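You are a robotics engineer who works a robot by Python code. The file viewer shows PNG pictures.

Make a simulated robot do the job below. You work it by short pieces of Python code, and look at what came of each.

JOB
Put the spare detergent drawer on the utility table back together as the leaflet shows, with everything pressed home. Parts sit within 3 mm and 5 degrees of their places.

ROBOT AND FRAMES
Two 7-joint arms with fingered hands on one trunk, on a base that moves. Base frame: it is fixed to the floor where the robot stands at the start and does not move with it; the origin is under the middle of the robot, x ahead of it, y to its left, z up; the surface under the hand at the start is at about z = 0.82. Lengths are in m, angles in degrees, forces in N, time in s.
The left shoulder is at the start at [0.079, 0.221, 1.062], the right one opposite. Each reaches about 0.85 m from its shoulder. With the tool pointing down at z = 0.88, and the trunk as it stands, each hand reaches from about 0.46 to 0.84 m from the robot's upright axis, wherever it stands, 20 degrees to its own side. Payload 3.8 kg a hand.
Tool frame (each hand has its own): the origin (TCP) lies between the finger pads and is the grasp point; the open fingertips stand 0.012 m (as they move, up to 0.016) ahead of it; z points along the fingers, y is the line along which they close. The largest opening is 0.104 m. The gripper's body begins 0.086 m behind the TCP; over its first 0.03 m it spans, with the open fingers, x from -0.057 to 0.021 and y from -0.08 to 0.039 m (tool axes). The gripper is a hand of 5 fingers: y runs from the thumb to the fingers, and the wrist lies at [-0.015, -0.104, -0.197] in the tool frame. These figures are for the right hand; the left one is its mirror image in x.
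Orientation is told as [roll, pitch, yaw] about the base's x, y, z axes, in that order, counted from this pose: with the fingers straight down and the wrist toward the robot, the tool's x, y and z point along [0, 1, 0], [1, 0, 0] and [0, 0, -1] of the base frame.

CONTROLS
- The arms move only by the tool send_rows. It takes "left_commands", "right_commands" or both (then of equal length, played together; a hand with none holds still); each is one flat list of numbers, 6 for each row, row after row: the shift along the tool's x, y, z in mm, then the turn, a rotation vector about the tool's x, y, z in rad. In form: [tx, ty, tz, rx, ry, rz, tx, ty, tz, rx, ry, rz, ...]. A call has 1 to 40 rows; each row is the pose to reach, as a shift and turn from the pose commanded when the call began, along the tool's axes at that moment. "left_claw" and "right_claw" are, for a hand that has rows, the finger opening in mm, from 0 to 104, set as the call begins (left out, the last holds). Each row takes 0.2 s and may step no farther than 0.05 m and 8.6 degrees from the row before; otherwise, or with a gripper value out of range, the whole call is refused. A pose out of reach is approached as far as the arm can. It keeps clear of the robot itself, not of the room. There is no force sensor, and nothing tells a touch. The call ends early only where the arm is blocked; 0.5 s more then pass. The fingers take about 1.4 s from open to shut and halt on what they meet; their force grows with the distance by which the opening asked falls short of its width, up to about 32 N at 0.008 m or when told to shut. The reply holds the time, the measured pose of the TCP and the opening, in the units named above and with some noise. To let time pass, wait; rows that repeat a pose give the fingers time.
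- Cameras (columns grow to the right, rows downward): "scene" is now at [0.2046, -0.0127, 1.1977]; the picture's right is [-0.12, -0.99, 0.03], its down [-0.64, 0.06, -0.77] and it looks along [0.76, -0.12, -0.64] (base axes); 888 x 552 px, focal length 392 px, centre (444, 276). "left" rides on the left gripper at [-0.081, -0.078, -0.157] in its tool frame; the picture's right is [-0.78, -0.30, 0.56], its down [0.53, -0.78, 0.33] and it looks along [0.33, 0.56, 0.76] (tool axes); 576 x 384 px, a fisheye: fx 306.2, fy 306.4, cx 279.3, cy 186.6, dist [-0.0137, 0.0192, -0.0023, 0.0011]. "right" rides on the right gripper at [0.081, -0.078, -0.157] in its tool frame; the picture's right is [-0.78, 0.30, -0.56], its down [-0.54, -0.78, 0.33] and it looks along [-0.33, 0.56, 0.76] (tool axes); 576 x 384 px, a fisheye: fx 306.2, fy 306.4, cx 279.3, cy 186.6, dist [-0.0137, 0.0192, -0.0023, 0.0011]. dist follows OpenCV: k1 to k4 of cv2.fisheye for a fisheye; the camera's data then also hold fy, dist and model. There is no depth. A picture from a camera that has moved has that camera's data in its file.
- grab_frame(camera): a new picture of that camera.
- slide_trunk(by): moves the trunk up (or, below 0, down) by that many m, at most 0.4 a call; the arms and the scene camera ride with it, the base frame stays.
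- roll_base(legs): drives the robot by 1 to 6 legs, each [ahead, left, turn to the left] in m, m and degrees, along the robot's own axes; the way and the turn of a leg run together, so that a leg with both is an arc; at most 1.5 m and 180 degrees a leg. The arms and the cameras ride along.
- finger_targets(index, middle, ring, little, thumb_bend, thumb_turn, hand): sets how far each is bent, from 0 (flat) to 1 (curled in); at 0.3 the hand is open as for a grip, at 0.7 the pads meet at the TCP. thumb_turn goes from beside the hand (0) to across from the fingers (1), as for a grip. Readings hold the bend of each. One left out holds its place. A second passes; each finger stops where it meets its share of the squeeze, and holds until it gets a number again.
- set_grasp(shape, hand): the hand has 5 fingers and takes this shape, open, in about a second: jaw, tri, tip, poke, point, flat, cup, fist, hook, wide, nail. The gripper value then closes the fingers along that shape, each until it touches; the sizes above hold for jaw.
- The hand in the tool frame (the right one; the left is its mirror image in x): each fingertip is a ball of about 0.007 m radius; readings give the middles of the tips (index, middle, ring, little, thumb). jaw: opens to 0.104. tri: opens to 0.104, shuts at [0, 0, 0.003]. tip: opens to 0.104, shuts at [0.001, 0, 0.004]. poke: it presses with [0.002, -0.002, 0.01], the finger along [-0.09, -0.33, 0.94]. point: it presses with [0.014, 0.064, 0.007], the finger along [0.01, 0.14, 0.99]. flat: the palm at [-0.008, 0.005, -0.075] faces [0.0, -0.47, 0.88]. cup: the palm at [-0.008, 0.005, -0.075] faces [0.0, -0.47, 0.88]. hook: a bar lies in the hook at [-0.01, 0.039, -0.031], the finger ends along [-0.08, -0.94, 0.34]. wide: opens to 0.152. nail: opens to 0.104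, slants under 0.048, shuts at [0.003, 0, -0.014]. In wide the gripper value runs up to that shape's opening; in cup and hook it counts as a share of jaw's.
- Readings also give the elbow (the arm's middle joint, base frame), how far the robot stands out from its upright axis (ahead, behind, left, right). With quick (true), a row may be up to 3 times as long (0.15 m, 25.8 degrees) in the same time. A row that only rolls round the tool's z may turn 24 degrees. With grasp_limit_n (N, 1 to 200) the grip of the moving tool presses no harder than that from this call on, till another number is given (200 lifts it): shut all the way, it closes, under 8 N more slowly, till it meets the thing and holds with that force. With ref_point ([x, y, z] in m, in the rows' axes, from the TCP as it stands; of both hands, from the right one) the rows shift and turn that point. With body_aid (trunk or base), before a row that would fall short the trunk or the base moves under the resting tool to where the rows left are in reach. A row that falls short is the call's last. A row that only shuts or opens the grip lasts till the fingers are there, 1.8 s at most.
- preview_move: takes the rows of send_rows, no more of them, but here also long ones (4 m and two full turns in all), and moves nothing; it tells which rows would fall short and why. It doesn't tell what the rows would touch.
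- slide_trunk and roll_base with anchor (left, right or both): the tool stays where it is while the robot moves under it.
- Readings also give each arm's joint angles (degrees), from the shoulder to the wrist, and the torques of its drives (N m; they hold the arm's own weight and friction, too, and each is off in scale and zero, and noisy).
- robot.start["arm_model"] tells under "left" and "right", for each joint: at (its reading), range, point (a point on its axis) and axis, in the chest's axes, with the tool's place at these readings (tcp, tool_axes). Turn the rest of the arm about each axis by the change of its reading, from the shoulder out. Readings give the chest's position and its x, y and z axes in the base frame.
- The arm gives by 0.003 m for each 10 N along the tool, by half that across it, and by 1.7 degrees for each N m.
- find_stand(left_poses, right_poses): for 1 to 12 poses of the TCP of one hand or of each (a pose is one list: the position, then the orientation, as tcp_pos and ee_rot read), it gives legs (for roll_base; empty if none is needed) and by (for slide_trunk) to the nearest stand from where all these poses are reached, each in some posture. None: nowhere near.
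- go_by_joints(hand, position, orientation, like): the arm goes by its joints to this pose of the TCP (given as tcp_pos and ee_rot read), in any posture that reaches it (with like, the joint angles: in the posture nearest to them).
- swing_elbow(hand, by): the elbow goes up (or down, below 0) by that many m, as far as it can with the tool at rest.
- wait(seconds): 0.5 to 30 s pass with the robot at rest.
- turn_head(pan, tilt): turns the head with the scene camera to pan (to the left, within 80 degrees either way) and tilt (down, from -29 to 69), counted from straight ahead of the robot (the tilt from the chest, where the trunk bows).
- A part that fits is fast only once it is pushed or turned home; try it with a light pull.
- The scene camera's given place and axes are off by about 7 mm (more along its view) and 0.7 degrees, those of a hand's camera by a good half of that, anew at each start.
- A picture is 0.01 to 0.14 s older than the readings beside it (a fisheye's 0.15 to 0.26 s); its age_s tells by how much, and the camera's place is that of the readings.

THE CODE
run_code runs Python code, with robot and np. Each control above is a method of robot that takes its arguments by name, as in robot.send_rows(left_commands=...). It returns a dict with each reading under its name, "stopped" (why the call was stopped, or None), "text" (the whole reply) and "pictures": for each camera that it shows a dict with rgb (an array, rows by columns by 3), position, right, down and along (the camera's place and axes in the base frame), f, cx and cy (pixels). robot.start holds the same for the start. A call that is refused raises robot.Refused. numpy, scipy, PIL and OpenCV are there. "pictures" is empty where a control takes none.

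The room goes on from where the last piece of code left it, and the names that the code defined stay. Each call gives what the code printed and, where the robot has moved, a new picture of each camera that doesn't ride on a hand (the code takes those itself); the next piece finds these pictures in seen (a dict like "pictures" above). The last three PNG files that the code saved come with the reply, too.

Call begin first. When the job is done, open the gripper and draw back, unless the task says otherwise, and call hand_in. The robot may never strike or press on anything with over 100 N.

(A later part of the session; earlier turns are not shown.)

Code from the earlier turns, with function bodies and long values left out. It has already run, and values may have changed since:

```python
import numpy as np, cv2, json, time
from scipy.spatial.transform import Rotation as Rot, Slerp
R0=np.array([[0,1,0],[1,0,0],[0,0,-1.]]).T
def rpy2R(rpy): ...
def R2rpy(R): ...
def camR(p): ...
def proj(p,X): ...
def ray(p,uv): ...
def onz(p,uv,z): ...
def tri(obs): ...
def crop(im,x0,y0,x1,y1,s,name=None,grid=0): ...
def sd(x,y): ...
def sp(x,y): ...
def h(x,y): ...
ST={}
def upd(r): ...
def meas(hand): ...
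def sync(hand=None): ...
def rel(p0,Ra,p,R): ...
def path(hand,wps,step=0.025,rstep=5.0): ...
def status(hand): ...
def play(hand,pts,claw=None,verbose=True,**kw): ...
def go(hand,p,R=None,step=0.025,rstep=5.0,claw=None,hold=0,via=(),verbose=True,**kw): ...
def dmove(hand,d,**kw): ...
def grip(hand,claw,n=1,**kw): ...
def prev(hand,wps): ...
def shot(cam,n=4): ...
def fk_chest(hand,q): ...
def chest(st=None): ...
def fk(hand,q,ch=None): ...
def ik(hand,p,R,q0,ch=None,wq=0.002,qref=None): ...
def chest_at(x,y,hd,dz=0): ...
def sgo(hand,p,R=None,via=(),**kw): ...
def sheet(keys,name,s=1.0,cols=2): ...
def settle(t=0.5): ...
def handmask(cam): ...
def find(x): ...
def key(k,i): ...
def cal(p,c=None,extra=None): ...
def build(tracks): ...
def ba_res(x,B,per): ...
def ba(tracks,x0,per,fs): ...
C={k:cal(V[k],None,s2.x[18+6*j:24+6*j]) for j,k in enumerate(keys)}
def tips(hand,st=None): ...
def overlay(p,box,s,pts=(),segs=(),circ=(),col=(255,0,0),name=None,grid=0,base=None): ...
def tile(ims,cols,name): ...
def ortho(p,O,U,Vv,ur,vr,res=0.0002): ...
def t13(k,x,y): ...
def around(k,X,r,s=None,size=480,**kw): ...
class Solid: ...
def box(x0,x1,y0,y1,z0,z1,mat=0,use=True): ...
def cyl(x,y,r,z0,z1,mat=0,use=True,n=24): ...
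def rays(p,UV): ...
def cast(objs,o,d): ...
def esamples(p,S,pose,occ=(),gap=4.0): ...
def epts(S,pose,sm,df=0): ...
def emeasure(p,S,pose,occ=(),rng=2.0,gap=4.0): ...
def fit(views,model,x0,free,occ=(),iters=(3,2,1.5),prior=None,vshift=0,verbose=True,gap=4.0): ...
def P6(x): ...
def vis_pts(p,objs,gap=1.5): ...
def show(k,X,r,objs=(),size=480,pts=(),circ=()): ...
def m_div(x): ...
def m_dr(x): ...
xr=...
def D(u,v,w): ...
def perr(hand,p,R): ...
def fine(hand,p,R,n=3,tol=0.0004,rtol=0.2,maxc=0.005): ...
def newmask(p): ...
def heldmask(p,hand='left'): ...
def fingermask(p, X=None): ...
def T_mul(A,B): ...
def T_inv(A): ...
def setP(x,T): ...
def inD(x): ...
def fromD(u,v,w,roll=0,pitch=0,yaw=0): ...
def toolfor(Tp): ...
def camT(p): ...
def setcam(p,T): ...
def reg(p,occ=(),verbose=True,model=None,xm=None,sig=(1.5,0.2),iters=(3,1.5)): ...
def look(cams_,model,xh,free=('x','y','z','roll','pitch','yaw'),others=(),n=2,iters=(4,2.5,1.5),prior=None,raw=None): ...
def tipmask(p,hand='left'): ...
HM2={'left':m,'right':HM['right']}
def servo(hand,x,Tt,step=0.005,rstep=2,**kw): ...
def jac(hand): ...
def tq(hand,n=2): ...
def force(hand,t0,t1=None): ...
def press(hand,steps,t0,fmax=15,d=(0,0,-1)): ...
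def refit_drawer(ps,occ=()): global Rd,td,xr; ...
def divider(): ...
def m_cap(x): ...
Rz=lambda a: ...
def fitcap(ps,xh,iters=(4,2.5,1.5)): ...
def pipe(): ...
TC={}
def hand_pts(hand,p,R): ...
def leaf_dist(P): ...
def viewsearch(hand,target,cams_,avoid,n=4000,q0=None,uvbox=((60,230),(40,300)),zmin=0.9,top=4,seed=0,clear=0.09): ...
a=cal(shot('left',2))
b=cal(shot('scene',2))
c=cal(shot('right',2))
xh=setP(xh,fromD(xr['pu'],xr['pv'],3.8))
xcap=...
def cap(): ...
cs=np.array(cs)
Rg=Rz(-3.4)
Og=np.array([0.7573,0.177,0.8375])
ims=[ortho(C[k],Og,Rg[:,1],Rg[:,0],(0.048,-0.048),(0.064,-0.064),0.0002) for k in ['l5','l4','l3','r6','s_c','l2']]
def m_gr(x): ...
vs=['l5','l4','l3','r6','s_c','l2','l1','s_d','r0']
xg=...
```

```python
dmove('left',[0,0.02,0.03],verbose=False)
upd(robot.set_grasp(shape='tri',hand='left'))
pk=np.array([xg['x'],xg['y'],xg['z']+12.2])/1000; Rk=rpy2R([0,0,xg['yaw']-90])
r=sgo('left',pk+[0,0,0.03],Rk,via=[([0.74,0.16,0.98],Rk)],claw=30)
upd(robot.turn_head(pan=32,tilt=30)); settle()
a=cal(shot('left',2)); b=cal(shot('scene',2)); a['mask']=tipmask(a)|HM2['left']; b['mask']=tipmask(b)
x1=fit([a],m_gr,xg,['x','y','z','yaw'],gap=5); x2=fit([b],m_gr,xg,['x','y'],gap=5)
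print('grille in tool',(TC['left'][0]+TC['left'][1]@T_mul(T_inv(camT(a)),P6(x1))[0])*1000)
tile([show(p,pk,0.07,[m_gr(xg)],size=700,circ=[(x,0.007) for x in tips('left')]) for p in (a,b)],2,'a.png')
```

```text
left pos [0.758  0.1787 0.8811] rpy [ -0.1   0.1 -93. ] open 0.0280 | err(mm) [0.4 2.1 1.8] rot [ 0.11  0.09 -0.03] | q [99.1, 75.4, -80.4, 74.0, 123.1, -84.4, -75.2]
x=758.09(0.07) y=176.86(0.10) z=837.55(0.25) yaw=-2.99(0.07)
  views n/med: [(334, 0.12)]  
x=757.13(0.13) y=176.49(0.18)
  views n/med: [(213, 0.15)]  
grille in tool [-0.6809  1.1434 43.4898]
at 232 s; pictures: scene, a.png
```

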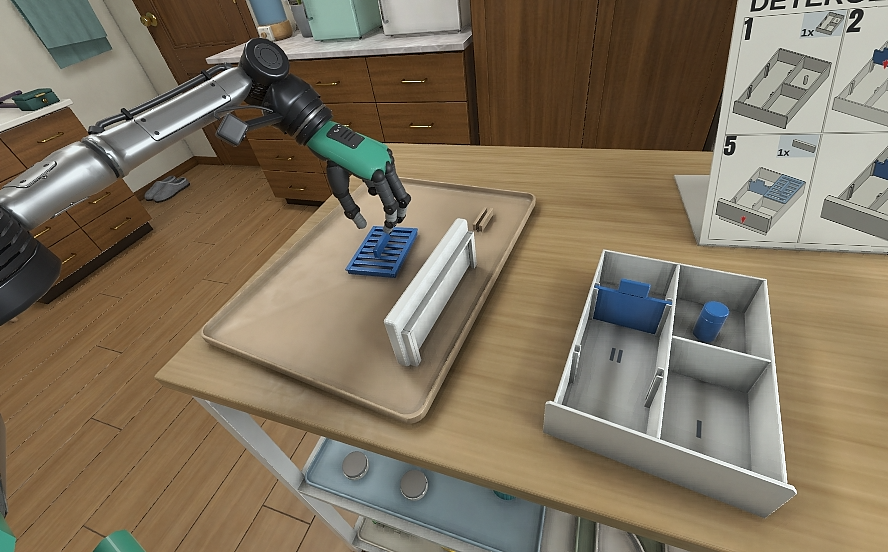

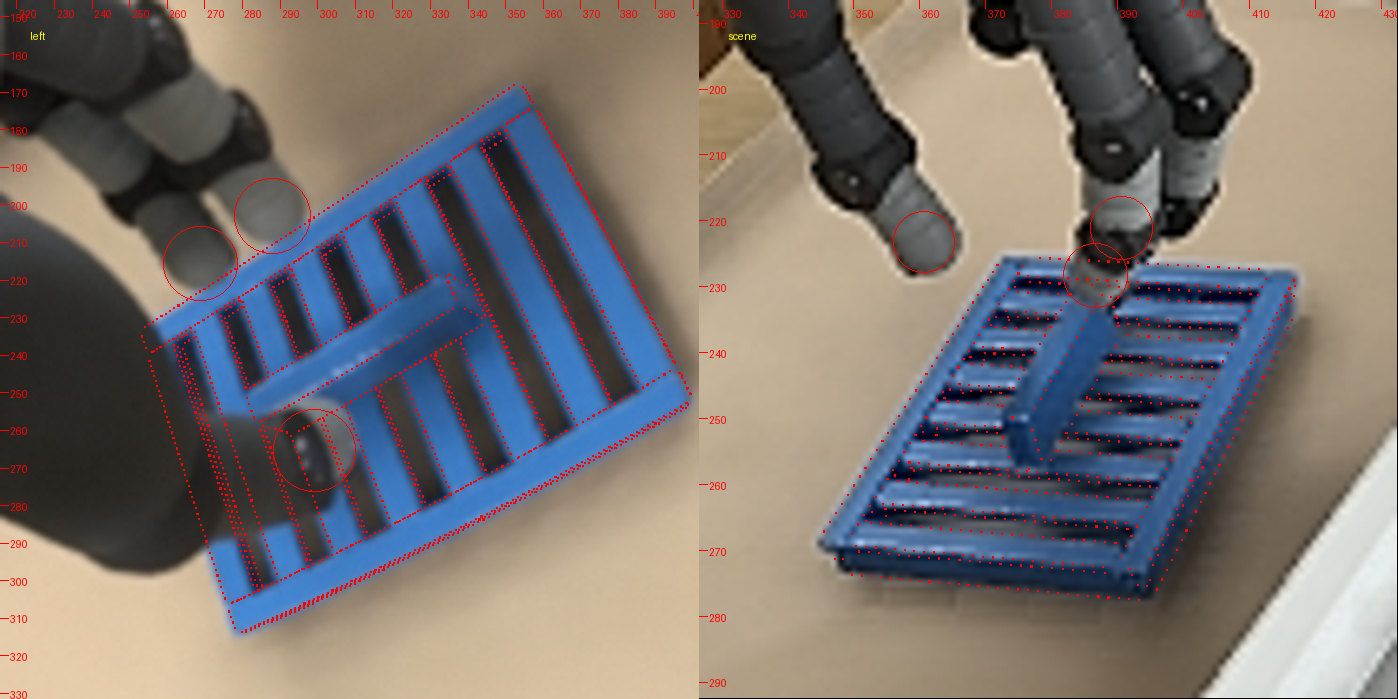

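```python
t0=tq('left',1)
dmove('left',[0,-0.0006,-0.0312],step=0.006); settle(); print(force('left',t0))
grip('left',15); settle()
grip('left',0,n=3,grasp_limit_n=22); settle(1.0)
print(ST['left_opening'],ST['left_fingertips'])
dmove('left',[0,0,0.01],step=0.004,verbose=False);dmove('left',[0,0,0.02],step=0.008); settle()
print(ST['left_opening'],ST['left_fingertips'])
m=np.zeros((384,576),np.uint8)
cv2.fillPoly(m,[np.array([(0,200),(85,205),(130,140),(195,110),(235,125),(275,160),(296,185),(304,210),(298,226),(305,238),(304,256),(275,268),(265,284),(230,286),(175,270),(150,330),(150,384),(0,384)])],1)
HM2['left']=m
a=cal(shot('left',2)); b=cal(shot('scene',2)); a['mask']=m; b['mask']=tipmask(b)
xh=fit([a,b],m_gr,dict(xg,z=xg['z']+30),['x','y','z','roll','pitch','yaw'],gap=5,iters=(4,3,2,1.5),vshift=0.7)
tile([show(p,pk+[0,0,0.02],0.07,[m_gr(xh)],size=700) for p in (a,b)],2,'a.png')
```

```text
left pos [0.7573 0.1733 0.849 ] rpy [  0.    0.1 -93. ] open 0.0280 | err(mm) [-0.3 -2.7  0.9] rot [ 0.1  -0.01 -0.03] | q [95.1, 75.3, -80.9, 74.5, 123.6, -80.4, -77.4]
[-0.2  1.   1.1]
left pos [0.7576 0.1733 0.8488] rpy [  0.    0.1 -93. ] open 0.0139 | err(mm) [ 0.  -2.7  0.7] rot [ 0.1  -0.01 -0.03] | q [95.1, 75.3, -80.9, 74.4, 123.6, -80.4, -77.5]
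left pos [0.7574 0.1733 0.849 ] rpy [  0.   0. -93.] open 0.0072 | err(mm) [-0.2 -2.7  0.9] rot [ 0.    0.   -0.03] | q [95.1, 75.3, -80.9, 74.4, 123.7, -80.5, -77.5]
0.0072 [[-0.0079, 0.0097, 0.0034], [0.0084, 0.0106, 0.0027], [0.0242, -0.0051, -0.0649], [0.0368, -0.0064, -0.0702], [-0.0006, -0.0061, 0.0024]]
left pos [0.7563 0.1747 0.8805] rpy [  0.    0.1 -93. ] open 0.0072 | err(mm) [-1.3 -1.3  2.4] rot [ 0.1  -0.01 -0.03] | q [97.5, 75.4, -78.7, 74.8, 122.6, -84.1, -74.7]
0.0075 [[-0.0071, 0.0097, 0.0027], [0.0111, 0.0091, 0.0024], [0.0251, -0.0037, -0.0662], [0.0368, -0.0064, -0.0702], [-0.0001, -0.0073, 0.0022]]
x=758.16(0.40) y=174.12(0.40) z=867.85(0.31) roll=3.52(0.18) pitch=-1.68(0.14) yaw=1.09(0.09)
  views n/med: [(335, 0.12), (181, 0.18)] shifts [[0.3, 0.0], [0.0, 0.1]]
at 241 s; pictures: scene, a.png
```

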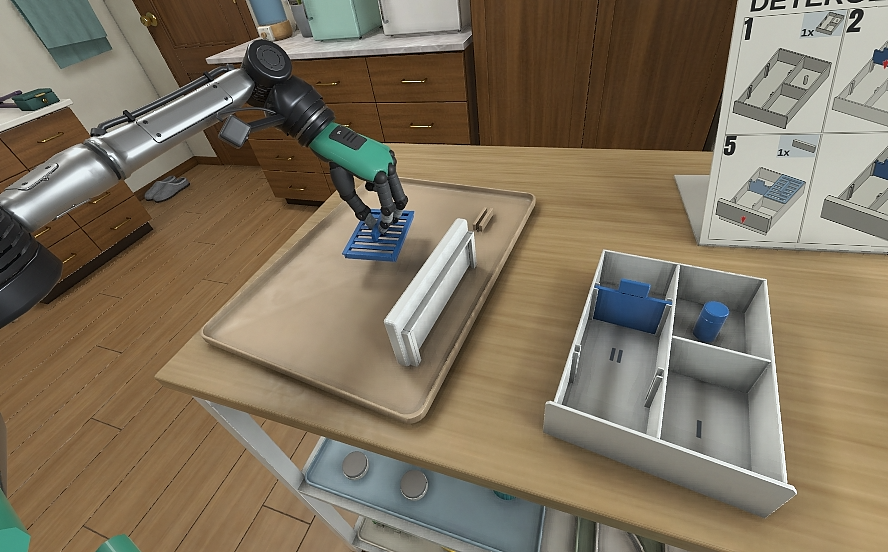

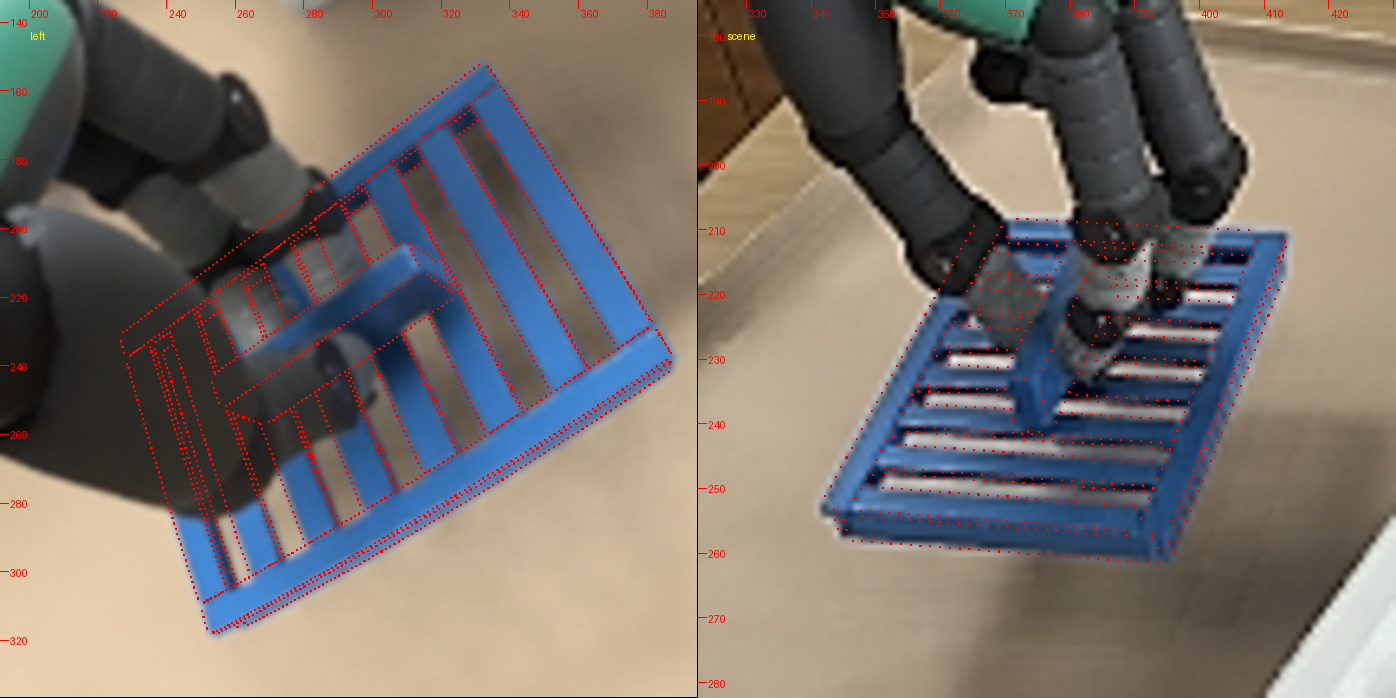

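```python
G=T_mul(T_inv(meas('left')),P6(xh))
gu=(xr['uc']+xr['t']/2+xr['L']-xr['t'])/2; gv=-(xr['t']/2+xr['W']/2-xr['t'])/2; print(gu,gv)
wrim=xr['H']+xg['sh']
Tt=toolfor(fromD(gu,gv,wrim+10)); print(Tt[0],R2rpy(Tt[1]))
r=sgo('left',Tt[0]+[0,0,0.03],Tt[1],via=[([0.755,0.175,0.97],None),([Tt[0][0],Tt[0][1],0.97],Tt[1])],step=0.02)
upd(robot.turn_head(pan=8,tilt=31))
if r:
    go('left',Tt[0],Tt[1],step=0.006); settle()
    maskscene=tipmask
    xh=setP(xh,T_mul(meas('left'),G))
    xh,ps=look(['left','scene','right'],m_gr,xh,others=[divider(),cap()],iters=(4,3,2,1.5))
    tile([show(p,D(gu,gv,60),0.08,[m_gr(xh),m_dr(xr)],size=740) for p in ps],2,'a.png')
```

```text
163.9990256332381 -39.21529656093244
[ 0.6335 -0.2262  0.9101] [  -1.4224   -3.5297 -109.107 ]
left pos [ 0.633  -0.2257  0.942 ] rpy [  -1.3   -3.5 -108.9] open 0.0072 | err(mm) [-0.5  0.5  1.9] rot [-0.01 -0.13  0.21] | q [105.0, 33.9, -80.1, 85.7, 115.9, -68.9, -39.4]
left pos [ 0.6328 -0.2276  0.9106] rpy [  -1.4   -3.5 -109. ] open 0.0074 | err(mm) [-0.7 -1.4  0.5] rot [ 0.02 -0.03  0.11] | q [102.0, 34.3, -80.6, 86.5, 114.0, -66.7, -40.5]
reg left [-0.98 -0.31  0.76  0.08  0.18 -0.14] 352 0.14
reg scene [-0.85 -0.38  0.53 -0.07  0.12 -0.11] 300 0.09
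reg right [-1.01  0.2   1.02  0.04 -0.09  0.07] 120 0.11
x=633.27(0.08) y=-228.57(0.09) z=900.58(0.10) roll=-0.27(0.10) pitch=0.11(0.08) yaw=-15.62(0.05)
  views n/med: [(673, 0.2), (414, 0.17), (505, 0.27)] shifts [[-0.0, -0.1], [-0.0, 0.1], [-0.3, -0.2]]
in drawer frame [162.91 -40.22  76.87  -0.27   0.11  -0.61]
at 250 s; pictures: scene, a.png
```

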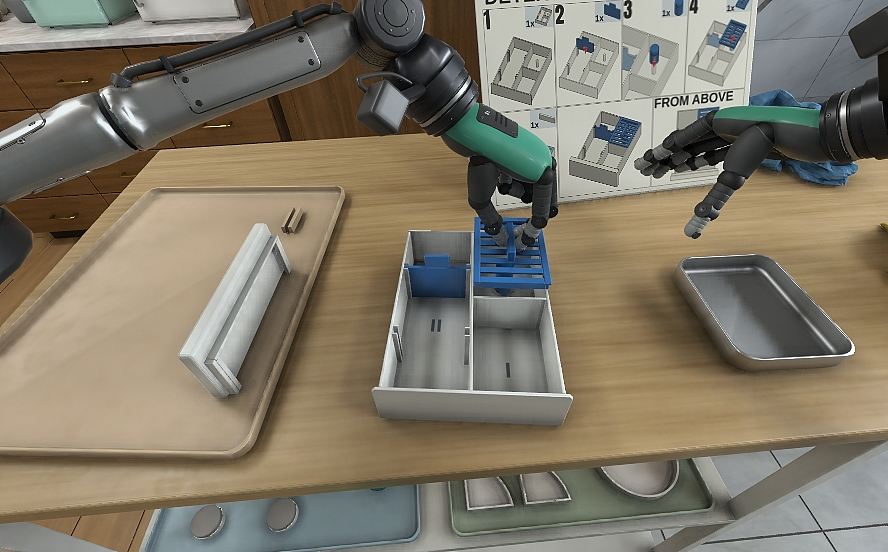

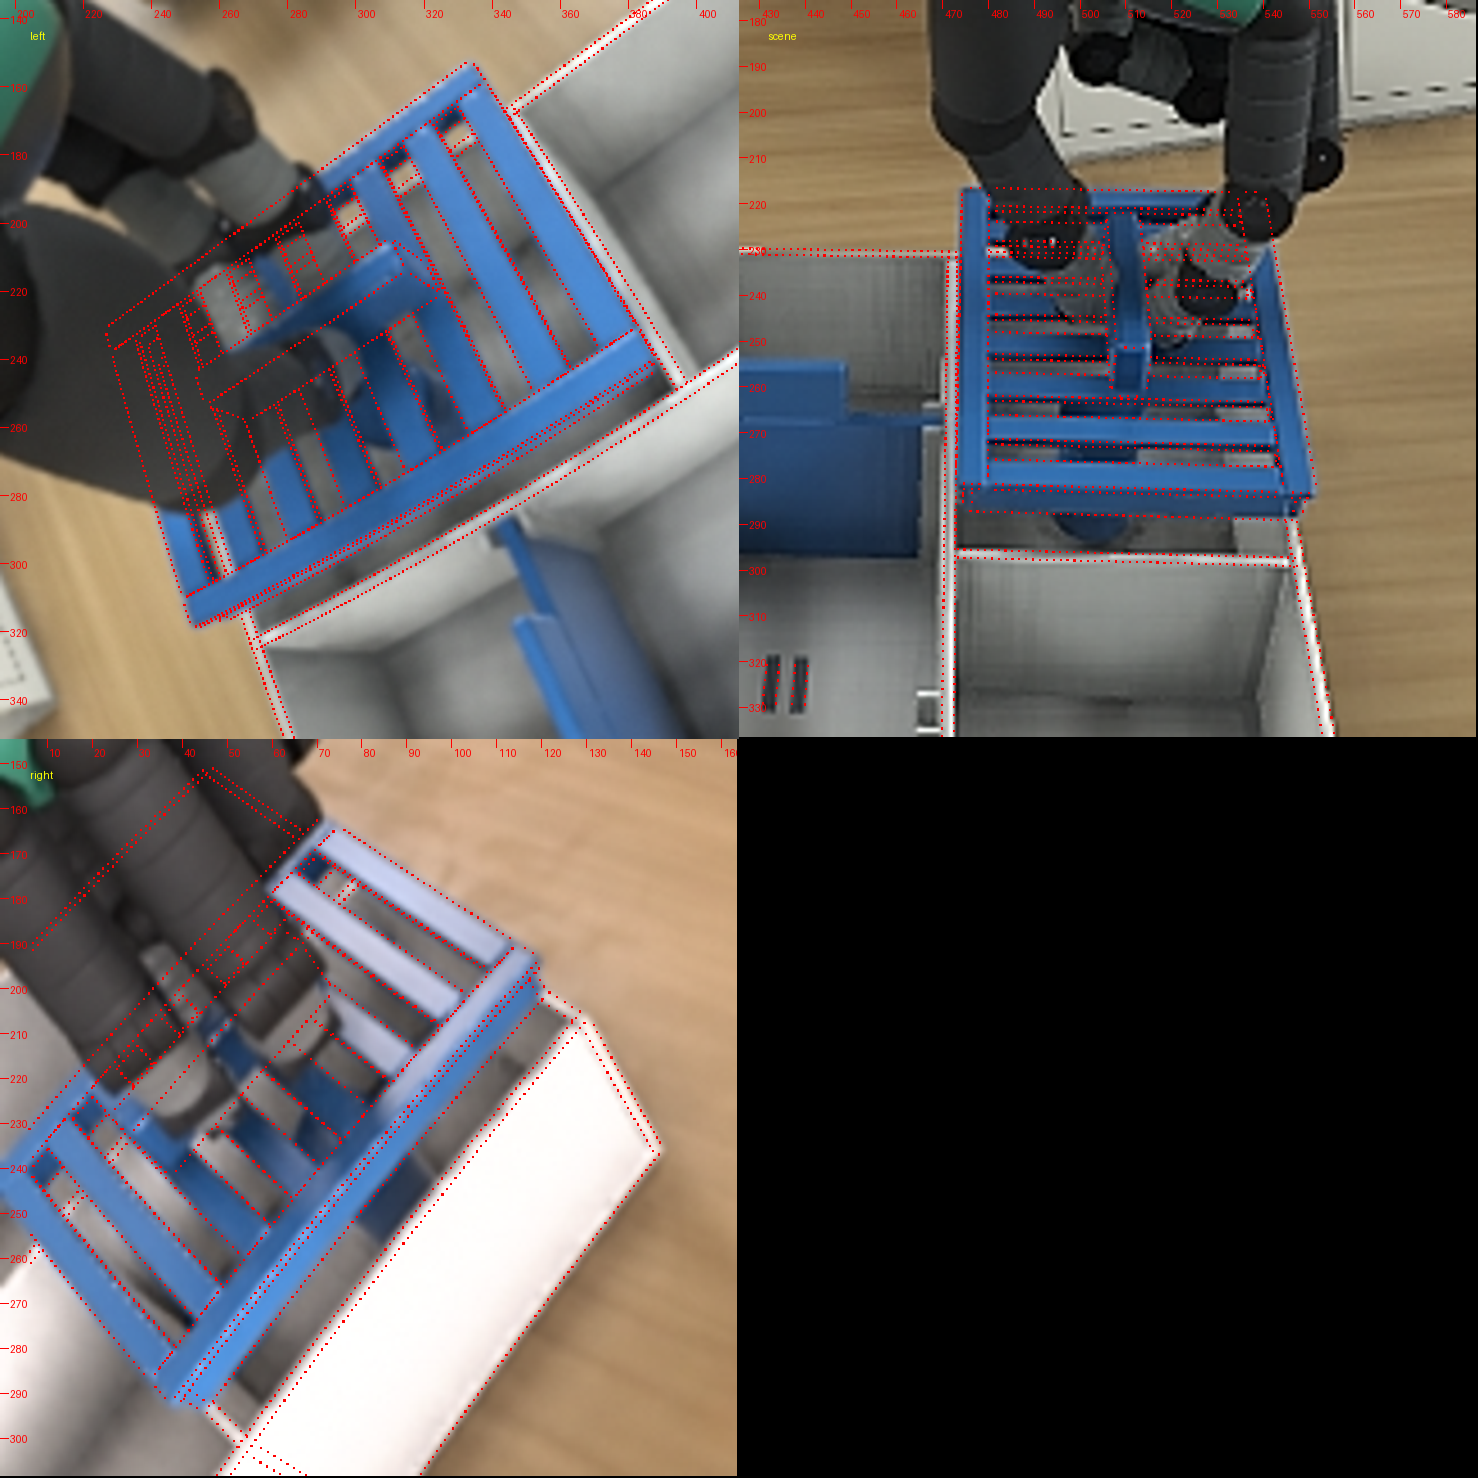

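```python
xh=servo('left',xh,fromD(gu,gv,wrim+9),step=0.003)
xh=servo('left',xh,fromD(gu,gv,wrim+2),step=0.002); t0=tq('left',1)
xh,ps=look(['left','scene','right'],m_gr,xh,others=[divider(),cap()],iters=(3,2,1.5))
tile([show(p,D(gu,gv,60),0.075,[m_gr(xh),m_dr(xr)],size=490) for p in ps],3,'a.png')
```

```text
left pos [ 0.634  -0.2266  0.9072] rpy [  -1.3   -3.2 -108.6] open 0.0073 | err(mm) [-0.8 -1.1  0.9] rot [ 0.04 -0.05 -0.1 ] | q [101.8, 34.3, -80.9, 86.6, 113.6, -66.5, -40.2]
left pos [ 0.6351 -0.2256  0.8997] rpy [  -1.3   -3.3 -108.6] open 0.0066 | err(mm) [ 0.3 -0.1  0.4] rot [-0.05 -0.02 -0.1 ] | q [101.0, 34.5, -80.9, 86.7, 113.2, -66.1, -40.8]
reg left [-0.25 -0.3   1.1   0.12  0.01  0.13] 339 0.17
reg scene [-0.76 -0.09  0.39 -0.02  0.11 -0.07] 272 0.08
reg right [-0.98  0.73  1.8   0.02 -0.11  0.17] 108 0.15
x=634.67(0.08) y=-226.77(0.08) z=890.17(0.11) roll=-2.09(0.10) pitch=0.71(0.07) yaw=-19.72(0.05)
  views n/med: [(662, 0.18), (402, 0.14), (511, 0.3)] shifts [[0.0, -0.3], [-0.2, 0.1], [0.1, -0.2]]
in drawer frame [163.8  -38.12  66.46  -2.09   0.71  -4.71]
at 254 s; pictures: scene, a.png
```

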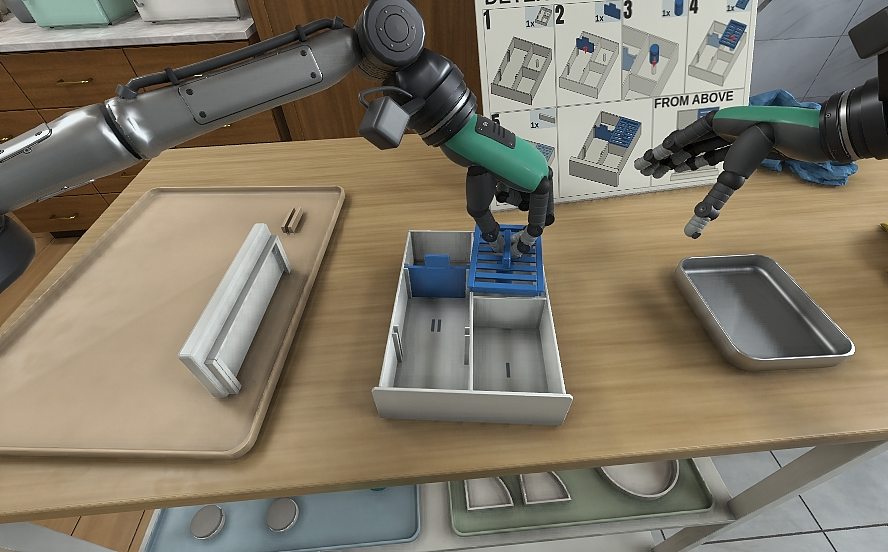

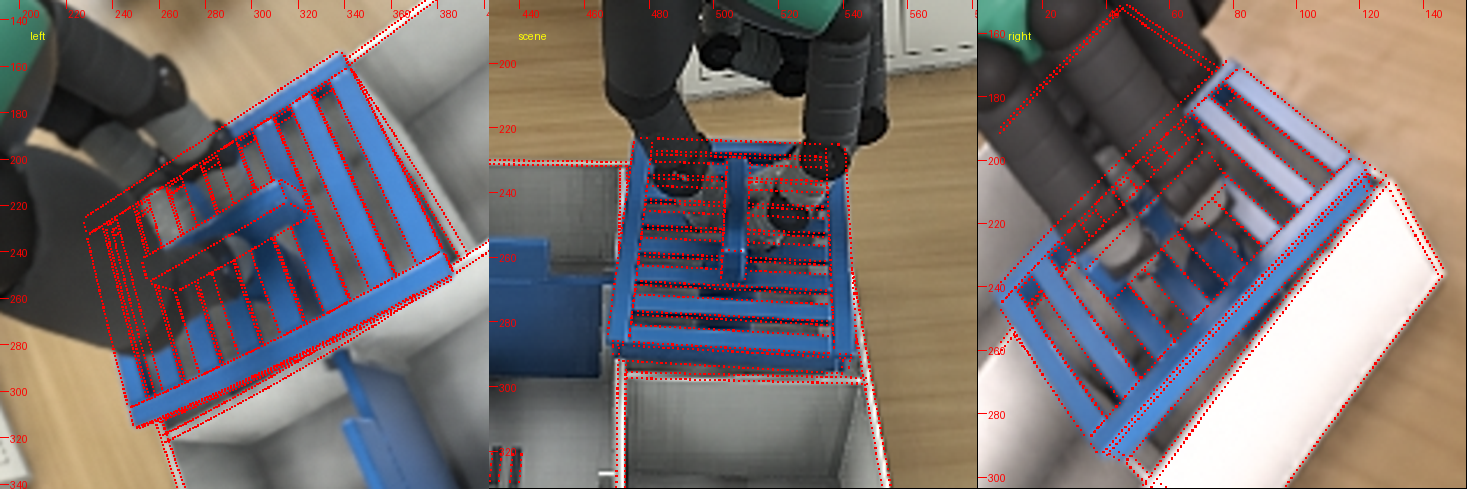

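```python
def inhand(model,x,n=1,gap=5,iters=(4,2,1.5),free=('x','y','z','roll','pitch','yaw')):
    a=cal(shot('left',n)); a['mask']=HM2['left']
    Tt=T_mul(camT(a),T_inv(TC['left']))
    y=fit([a],model,setP(x,T_mul(Tt,G)),list(free),gap=gap,iters=iters,verbose=False)
    g=T_mul(T_inv(Tt),P6(y)); print('in hand',np.round(g[0]*1000,1),np.round(Rot.from_matrix(R0@g[1]).as_euler('xyz',degrees=True),1),ST['left_opening'],np.array(ST['left_fingertips'])[[0,1,4]].ravel()*1000)
    return g
G=T_mul(T_mul(TC['left'],T_inv(camT(ps[0]))),P6(xh))
G=inhand(m_gr,xh)
dmove('left',[0,0,0.006],step=0.002,verbose=False); settle(); G=inhand(m_gr,xh)
settle(2); G=inhand(m_gr,xh)
settle(3); G=inhand(m_gr,xh)
```

```text
in hand [ 0.4  0.1 11.1] [ 2.1 -1.  89.1] 0.0065 [-9.3  7.7  2.4 11.2  9.   2.5  1.6 -9.6  1.6]
in hand [ 1.2 -2.2  9.1] [ 0.3 -1.9 93.5] 0.0075 [-6.6  9.3  2.8 10.7  8.   1.8  1.6 -9.6  1.6]
in hand [ 0.  -2.6  8.4] [ 2.5  0.1 92.9] 0.0075 [-6.6  9.3  2.8 10.7  8.   1.8  1.6 -9.6  1.6]
in hand [ 0.5 -2.5  9.6] [ 3.7 -6.1 94.8] 0.0055 [-8.4  7.2  3.4  7.2 10.1  4.1  2.5 -7.7  1.6]
at 260 s; pictures: scene
```

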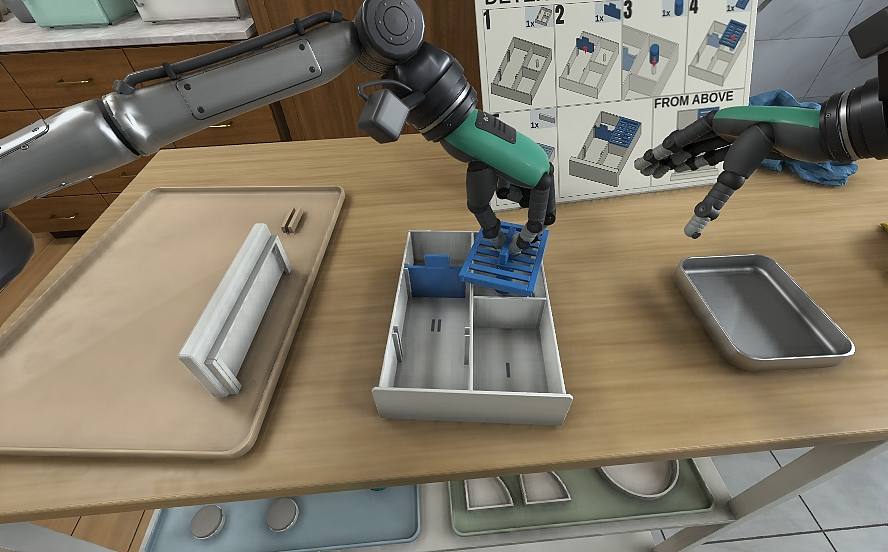

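```python
raw=[cal(shot(c,1)) for c in ['left','scene','right']]
print(ST['left_bend'],ST['left_fingertips'])
tile([show(p,D(gu,gv,70),0.085,[],size=740) for p in raw],2,'a.png')
```

```text
[0.7, 0.68, 1.0, 1.0, 0.68, 1.0] [[-0.0084, 0.0072, 0.0034], [0.0072, 0.0101, 0.0041], [0.0251, -0.0037, -0.0662], [0.0368, -0.0064, -0.0702], [0.0025, -0.0077, 0.0016]]
at 260 s; pictures: a.png
```

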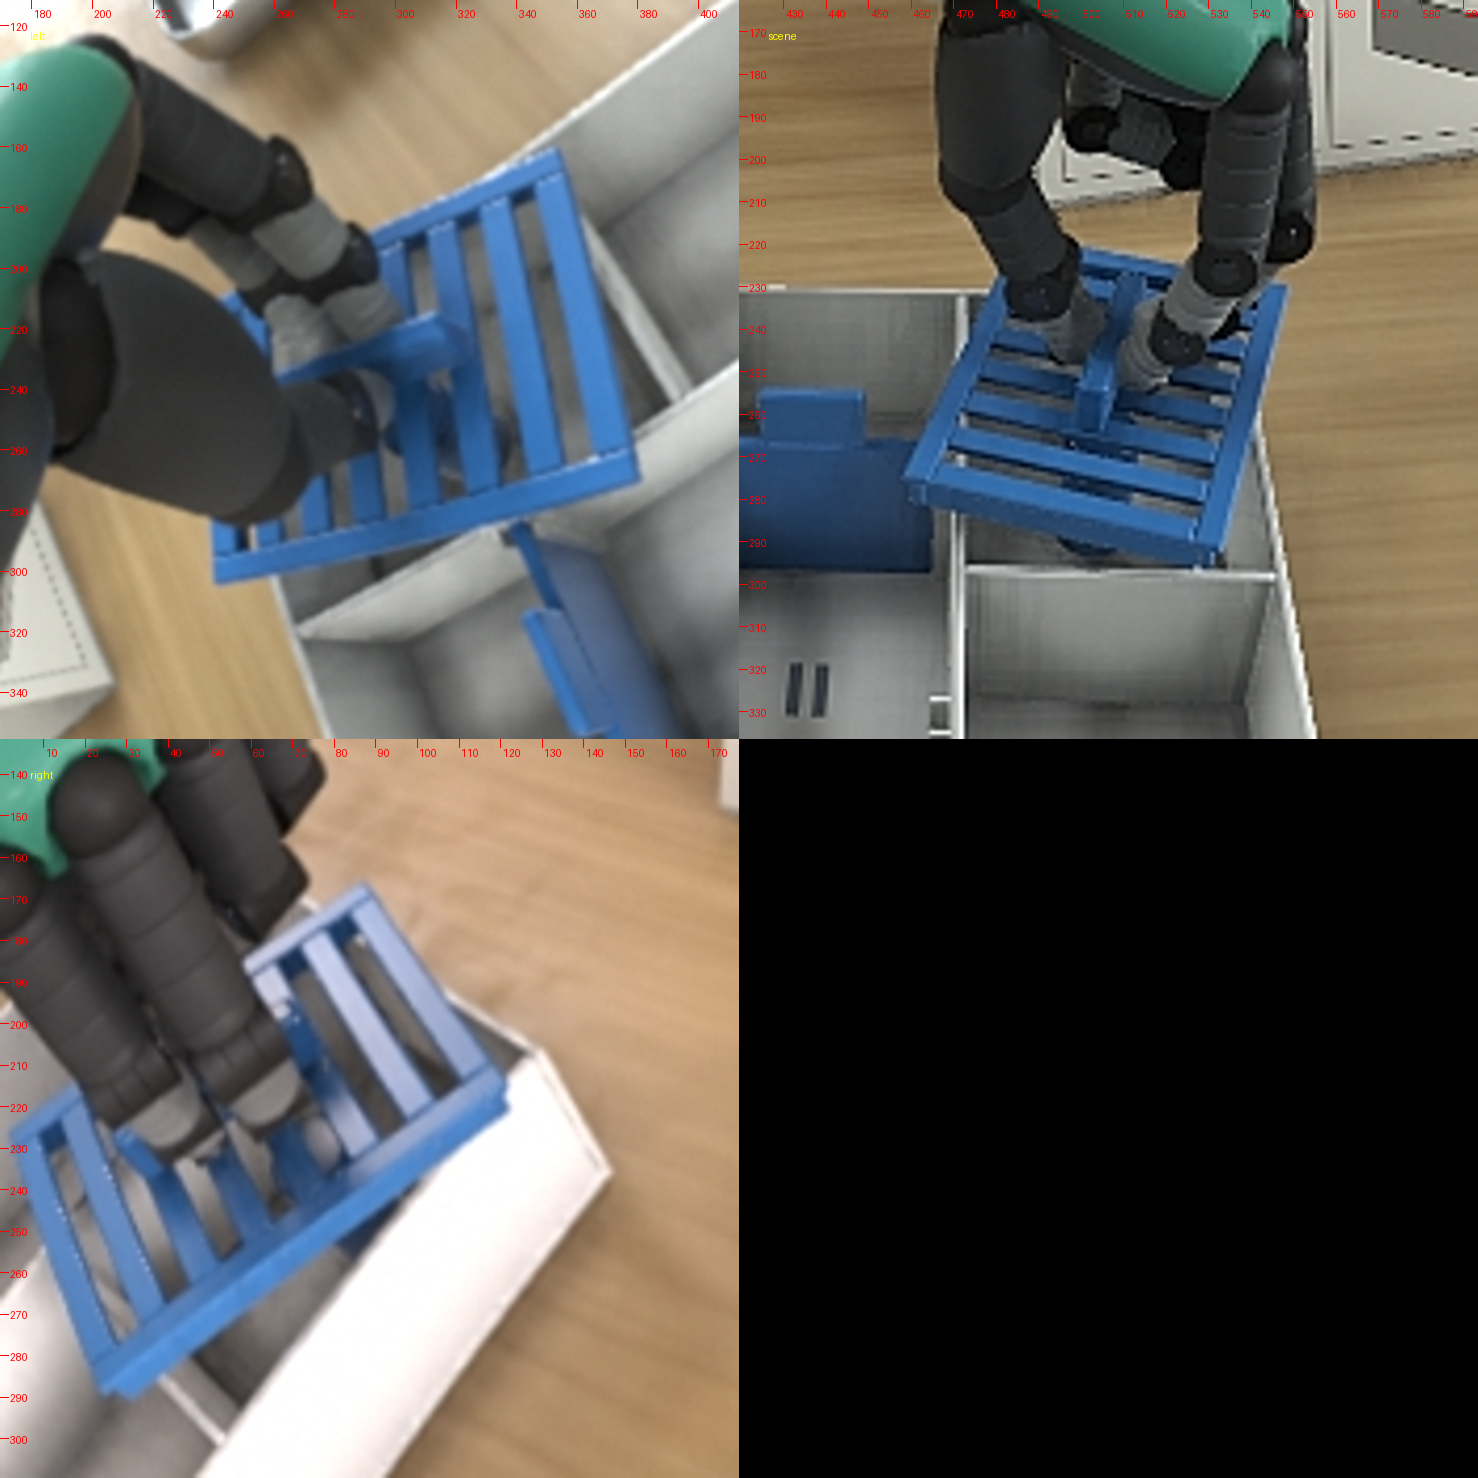

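```python
grip('left',3.5,n=3,grasp_limit_n=200)
print(ST['left_bend'],ST['left_fingertips'])
raw=[cal(shot(c,1)) for c in ['left','scene']]
settle(1.0); print(ST['left_opening'],ST['left_bend'],ST['left_fingertips'])
raw+=[cal(shot(c,1)) for c in ['left','scene']]
tile([show(p,D(gu,gv,70),0.085,[],size=600) for p in raw],2,'a.png')
```

```text
left pos [ 0.6343 -0.2256  0.905 ] rpy [  -1.3   -3.2 -108.6] open 0.0071 | err(mm) [-0.5 -0.1 -0.3] rot [ 0.04 -0.05 -0.1 ] | q [101.3, 34.4, -80.6, 86.6, 113.4, -66.5, -40.5]
[0.69, 0.69, 1.0, 1.0, 0.68, 1.0] [[-0.009, 0.0085, 0.0029], [0.0086, 0.0092, 0.0033], [0.0251, -0.0037, -0.0662], [0.0368, -0.0064, -0.0702], [-0.0016, -0.0081, 0.002]]
0.0063 [0.69, 0.69, 1.0, 1.0, 0.68, 1.0] [[-0.0081, 0.0105, 0.0033], [0.0086, 0.0092, 0.0033], [0.0251, -0.0037, -0.0662], [0.0368, -0.0064, -0.0702], [-0.0016, -0.0081, 0.002]]
at 262 s; pictures: scene, a.png
```

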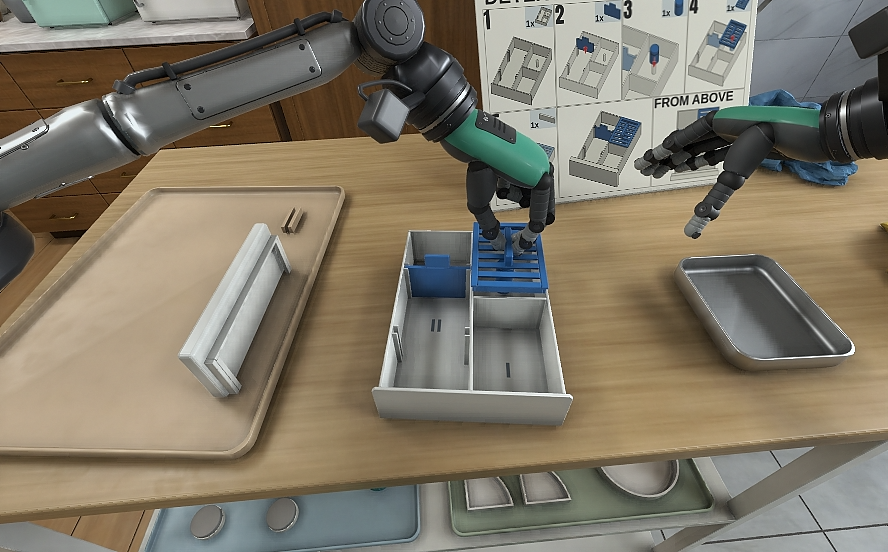

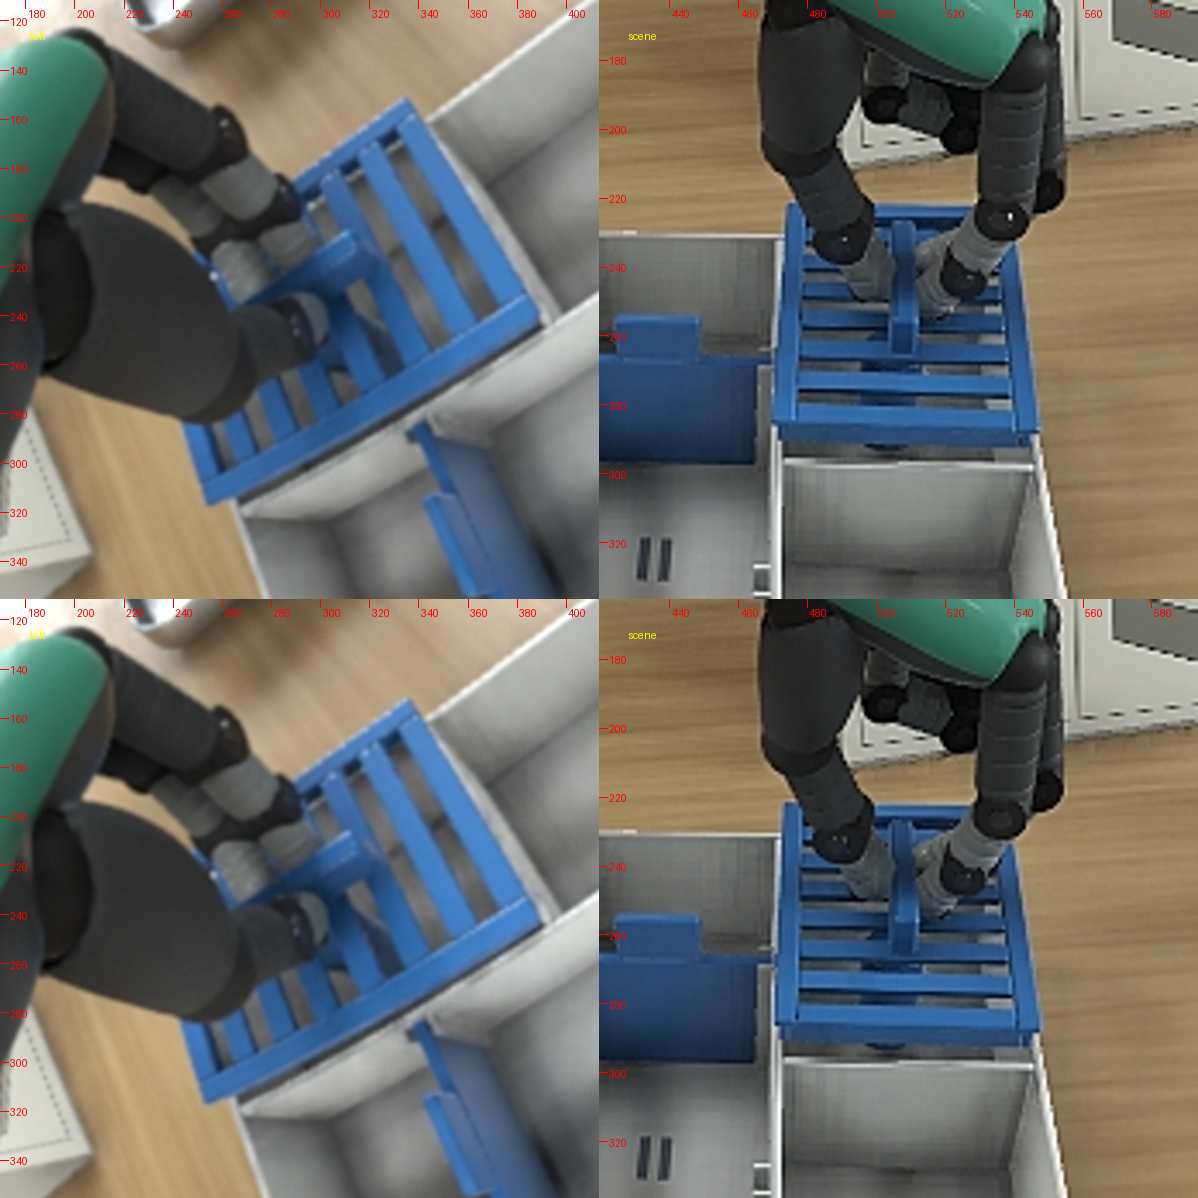

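```python
xh=setP(xh,fromD(gu,gv,71))
xh,ps=look(['left','scene','right'],m_gr,xh,others=[divider(),cap()],iters=(4,3,2,1.5),n=1)
settle(2)
xh,ps=look(['left','scene','right'],m_gr,xh,others=[divider(),cap()],iters=(3,2,1.5),n=1)
tile([show(p,D(gu,gv,60),0.075,[m_gr(xh),m_dr(xr)],size=490) for p in ps],3,'a.png')
```

```text
reg left [-1.57 -0.45  0.27  0.08  0.21 -0.07] 342 0.13
reg scene [-0.89 -0.09  0.38 -0.02  0.13 -0.07] 280 0.09
reg right [-1.01  0.39  1.23  0.04 -0.08  0.09] 116 0.1
x=633.32(0.08) y=-226.85(0.08) z=894.62(0.11) roll=-1.14(0.10) pitch=0.43(0.08) yaw=-16.41(0.04)
  views n/med: [(658, 0.17), (383, 0.17), (514, 0.29)] shifts [[-0.1, -0.2], [-0.2, 0.1], [-0.1, -0.1]]
in drawer frame [162.51 -38.54  70.9   -1.14   0.43  -1.4 ]
reg left [-0.56 -0.92  0.07 -0.   -0.02 -0.02] 339 0.15
reg scene [-0.73 -0.1   0.42 -0.02  0.11 -0.07] 280 0.08
reg right [-1.4   0.16  1.28  0.02 -0.02  0.04] 125 0.12
x=633.35(0.08) y=-226.72(0.08) z=894.63(0.11) roll=-1.63(0.09) pitch=0.80(0.07) yaw=-17.72(0.05)
  views n/med: [(670, 0.16), (395, 0.14), (523, 0.28)] shifts [[0.1, -0.2], [-0.1, 0.1], [0.1, -0.2]]
in drawer frame [162.51 -38.41  70.92  -1.63   0.8   -2.71]
at 264 s; pictures: scene, a.png
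```

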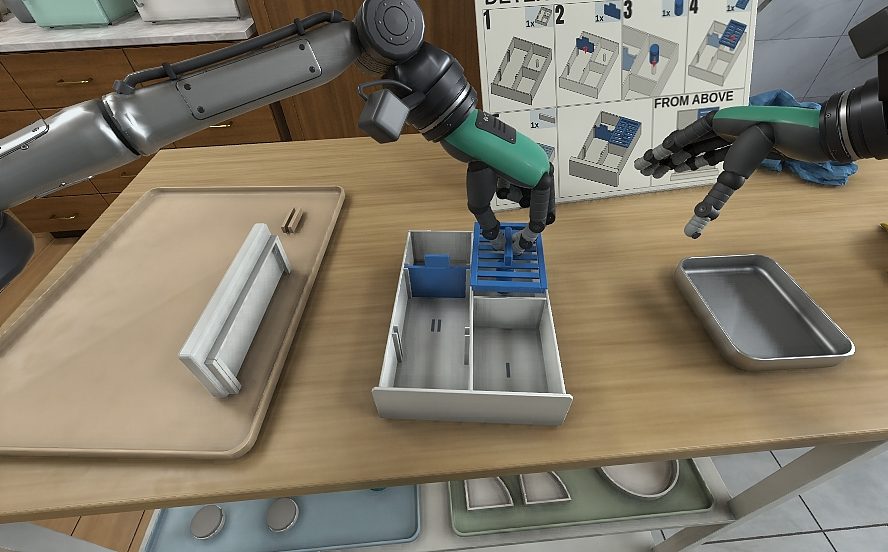

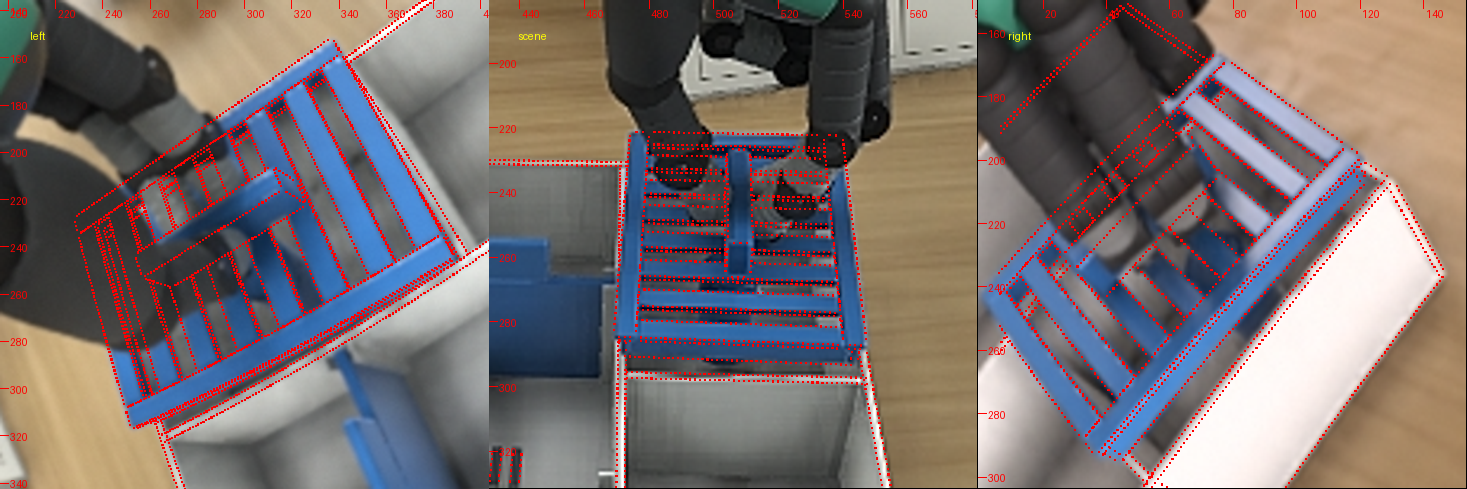

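```python
def qlook(xh,cams_=('left','scene'),iters=(3,2,1.5)):
    import io,contextlib
    with contextlib.redirect_stdout(io.StringIO()):
        x,ps=look(list(cams_),m_gr,xh,others=[divider(),cap()],iters=iters,n=1)
    print('t',ST['t'],'grille',np.round(inD(x),2),ST['left_opening'],ST['left_bend']); return x,ps
for i in range(2):
    settle(1.5); xh,ps=qlook(xh)
tile([show(p,D(gu,gv,60),0.075,[m_gr(xh),m_dr(xr)],size=600) for p in ps],2,'a.png')
```

```text
t 265.7 grille [163.17 -38.55  70.13  -1.55  -0.58  -1.65] 0.0058 [0.68, 0.69, 1.0, 1.0, 0.68, 1.0]
t 267.2 grille [162.79 -38.95  69.63  -0.92   1.35  -3.28] 0.0057 [0.69, 0.69, 1.0, 1.0, 0.68, 1.0]
at 267 s; pictures: scene, a.png
```

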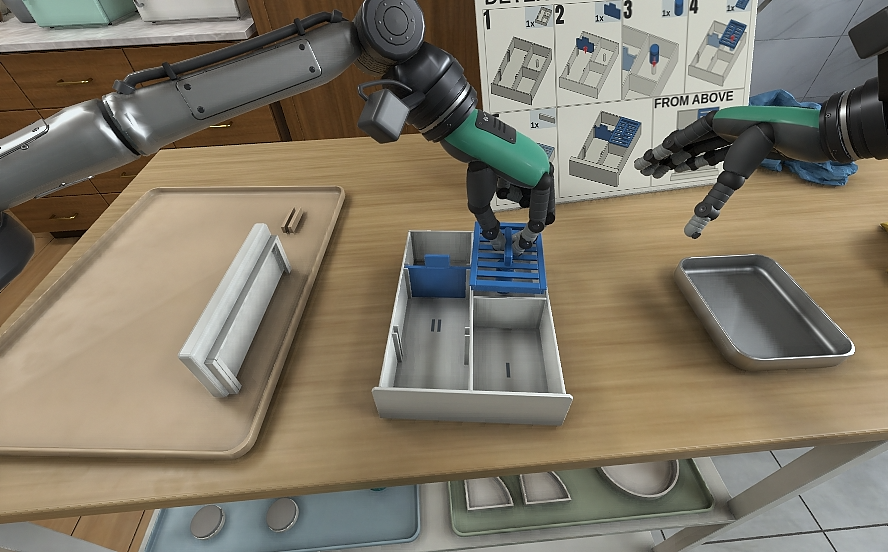

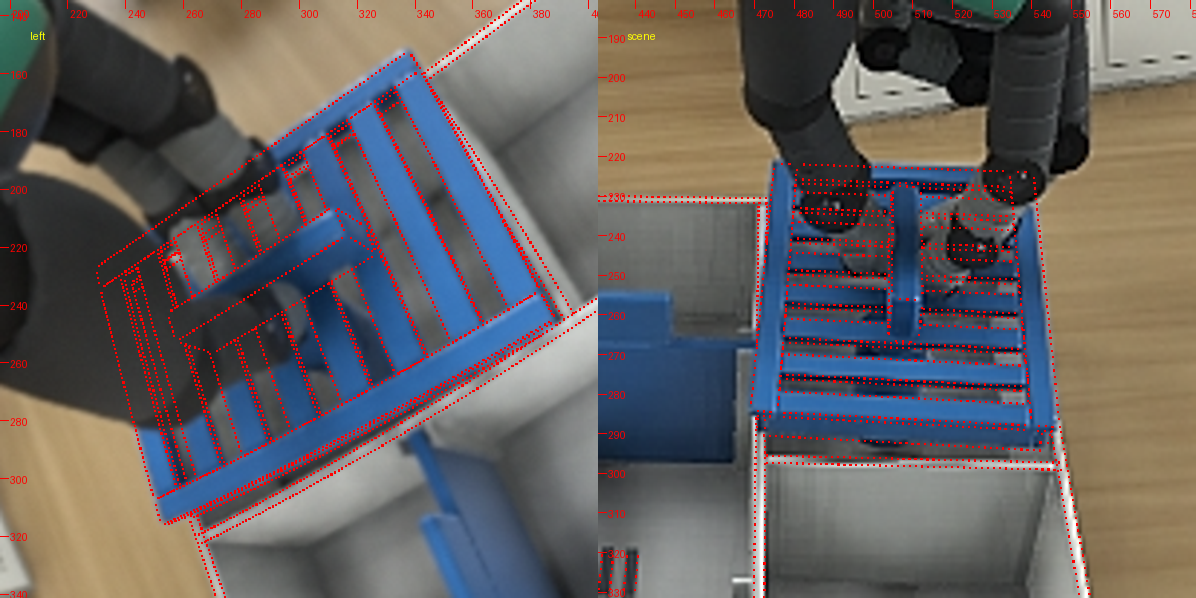

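```python
xm=setP(xh,fromD(162.8,-38.7,69.7,-1.3,0.5,-2.5))
xh=servo('left',xm,fromD(gu,gv,wrim+1.5),step=0.002)
xh,ps=qlook(xh,('left','scene','right'))
tile([show(p,D(gu,gv,60),0.075,[m_gr(xh),m_dr(xr)],size=490) for p in ps],3,'a.png')
t0=np.array(ST['left_joint torques'])
```

```text
left pos [ 0.6361 -0.2268  0.9011] rpy [  -1.    -1.9 -106.1] open 0.0060 | err(mm) [ 0.6 -0.3 -0.2] rot [ 0.09  0.13 -0.08] | q [102.0, 34.5, -81.7, 87.7, 111.1, -65.4, -36.8]
t 268.8 grille [164.53 -38.13  66.03   2.25   0.34  -0.69] 0.0056 [0.68, 0.68, 1.0, 1.0, 0.68, 1.0]
at 269 s; pictures: scene, a.png
```

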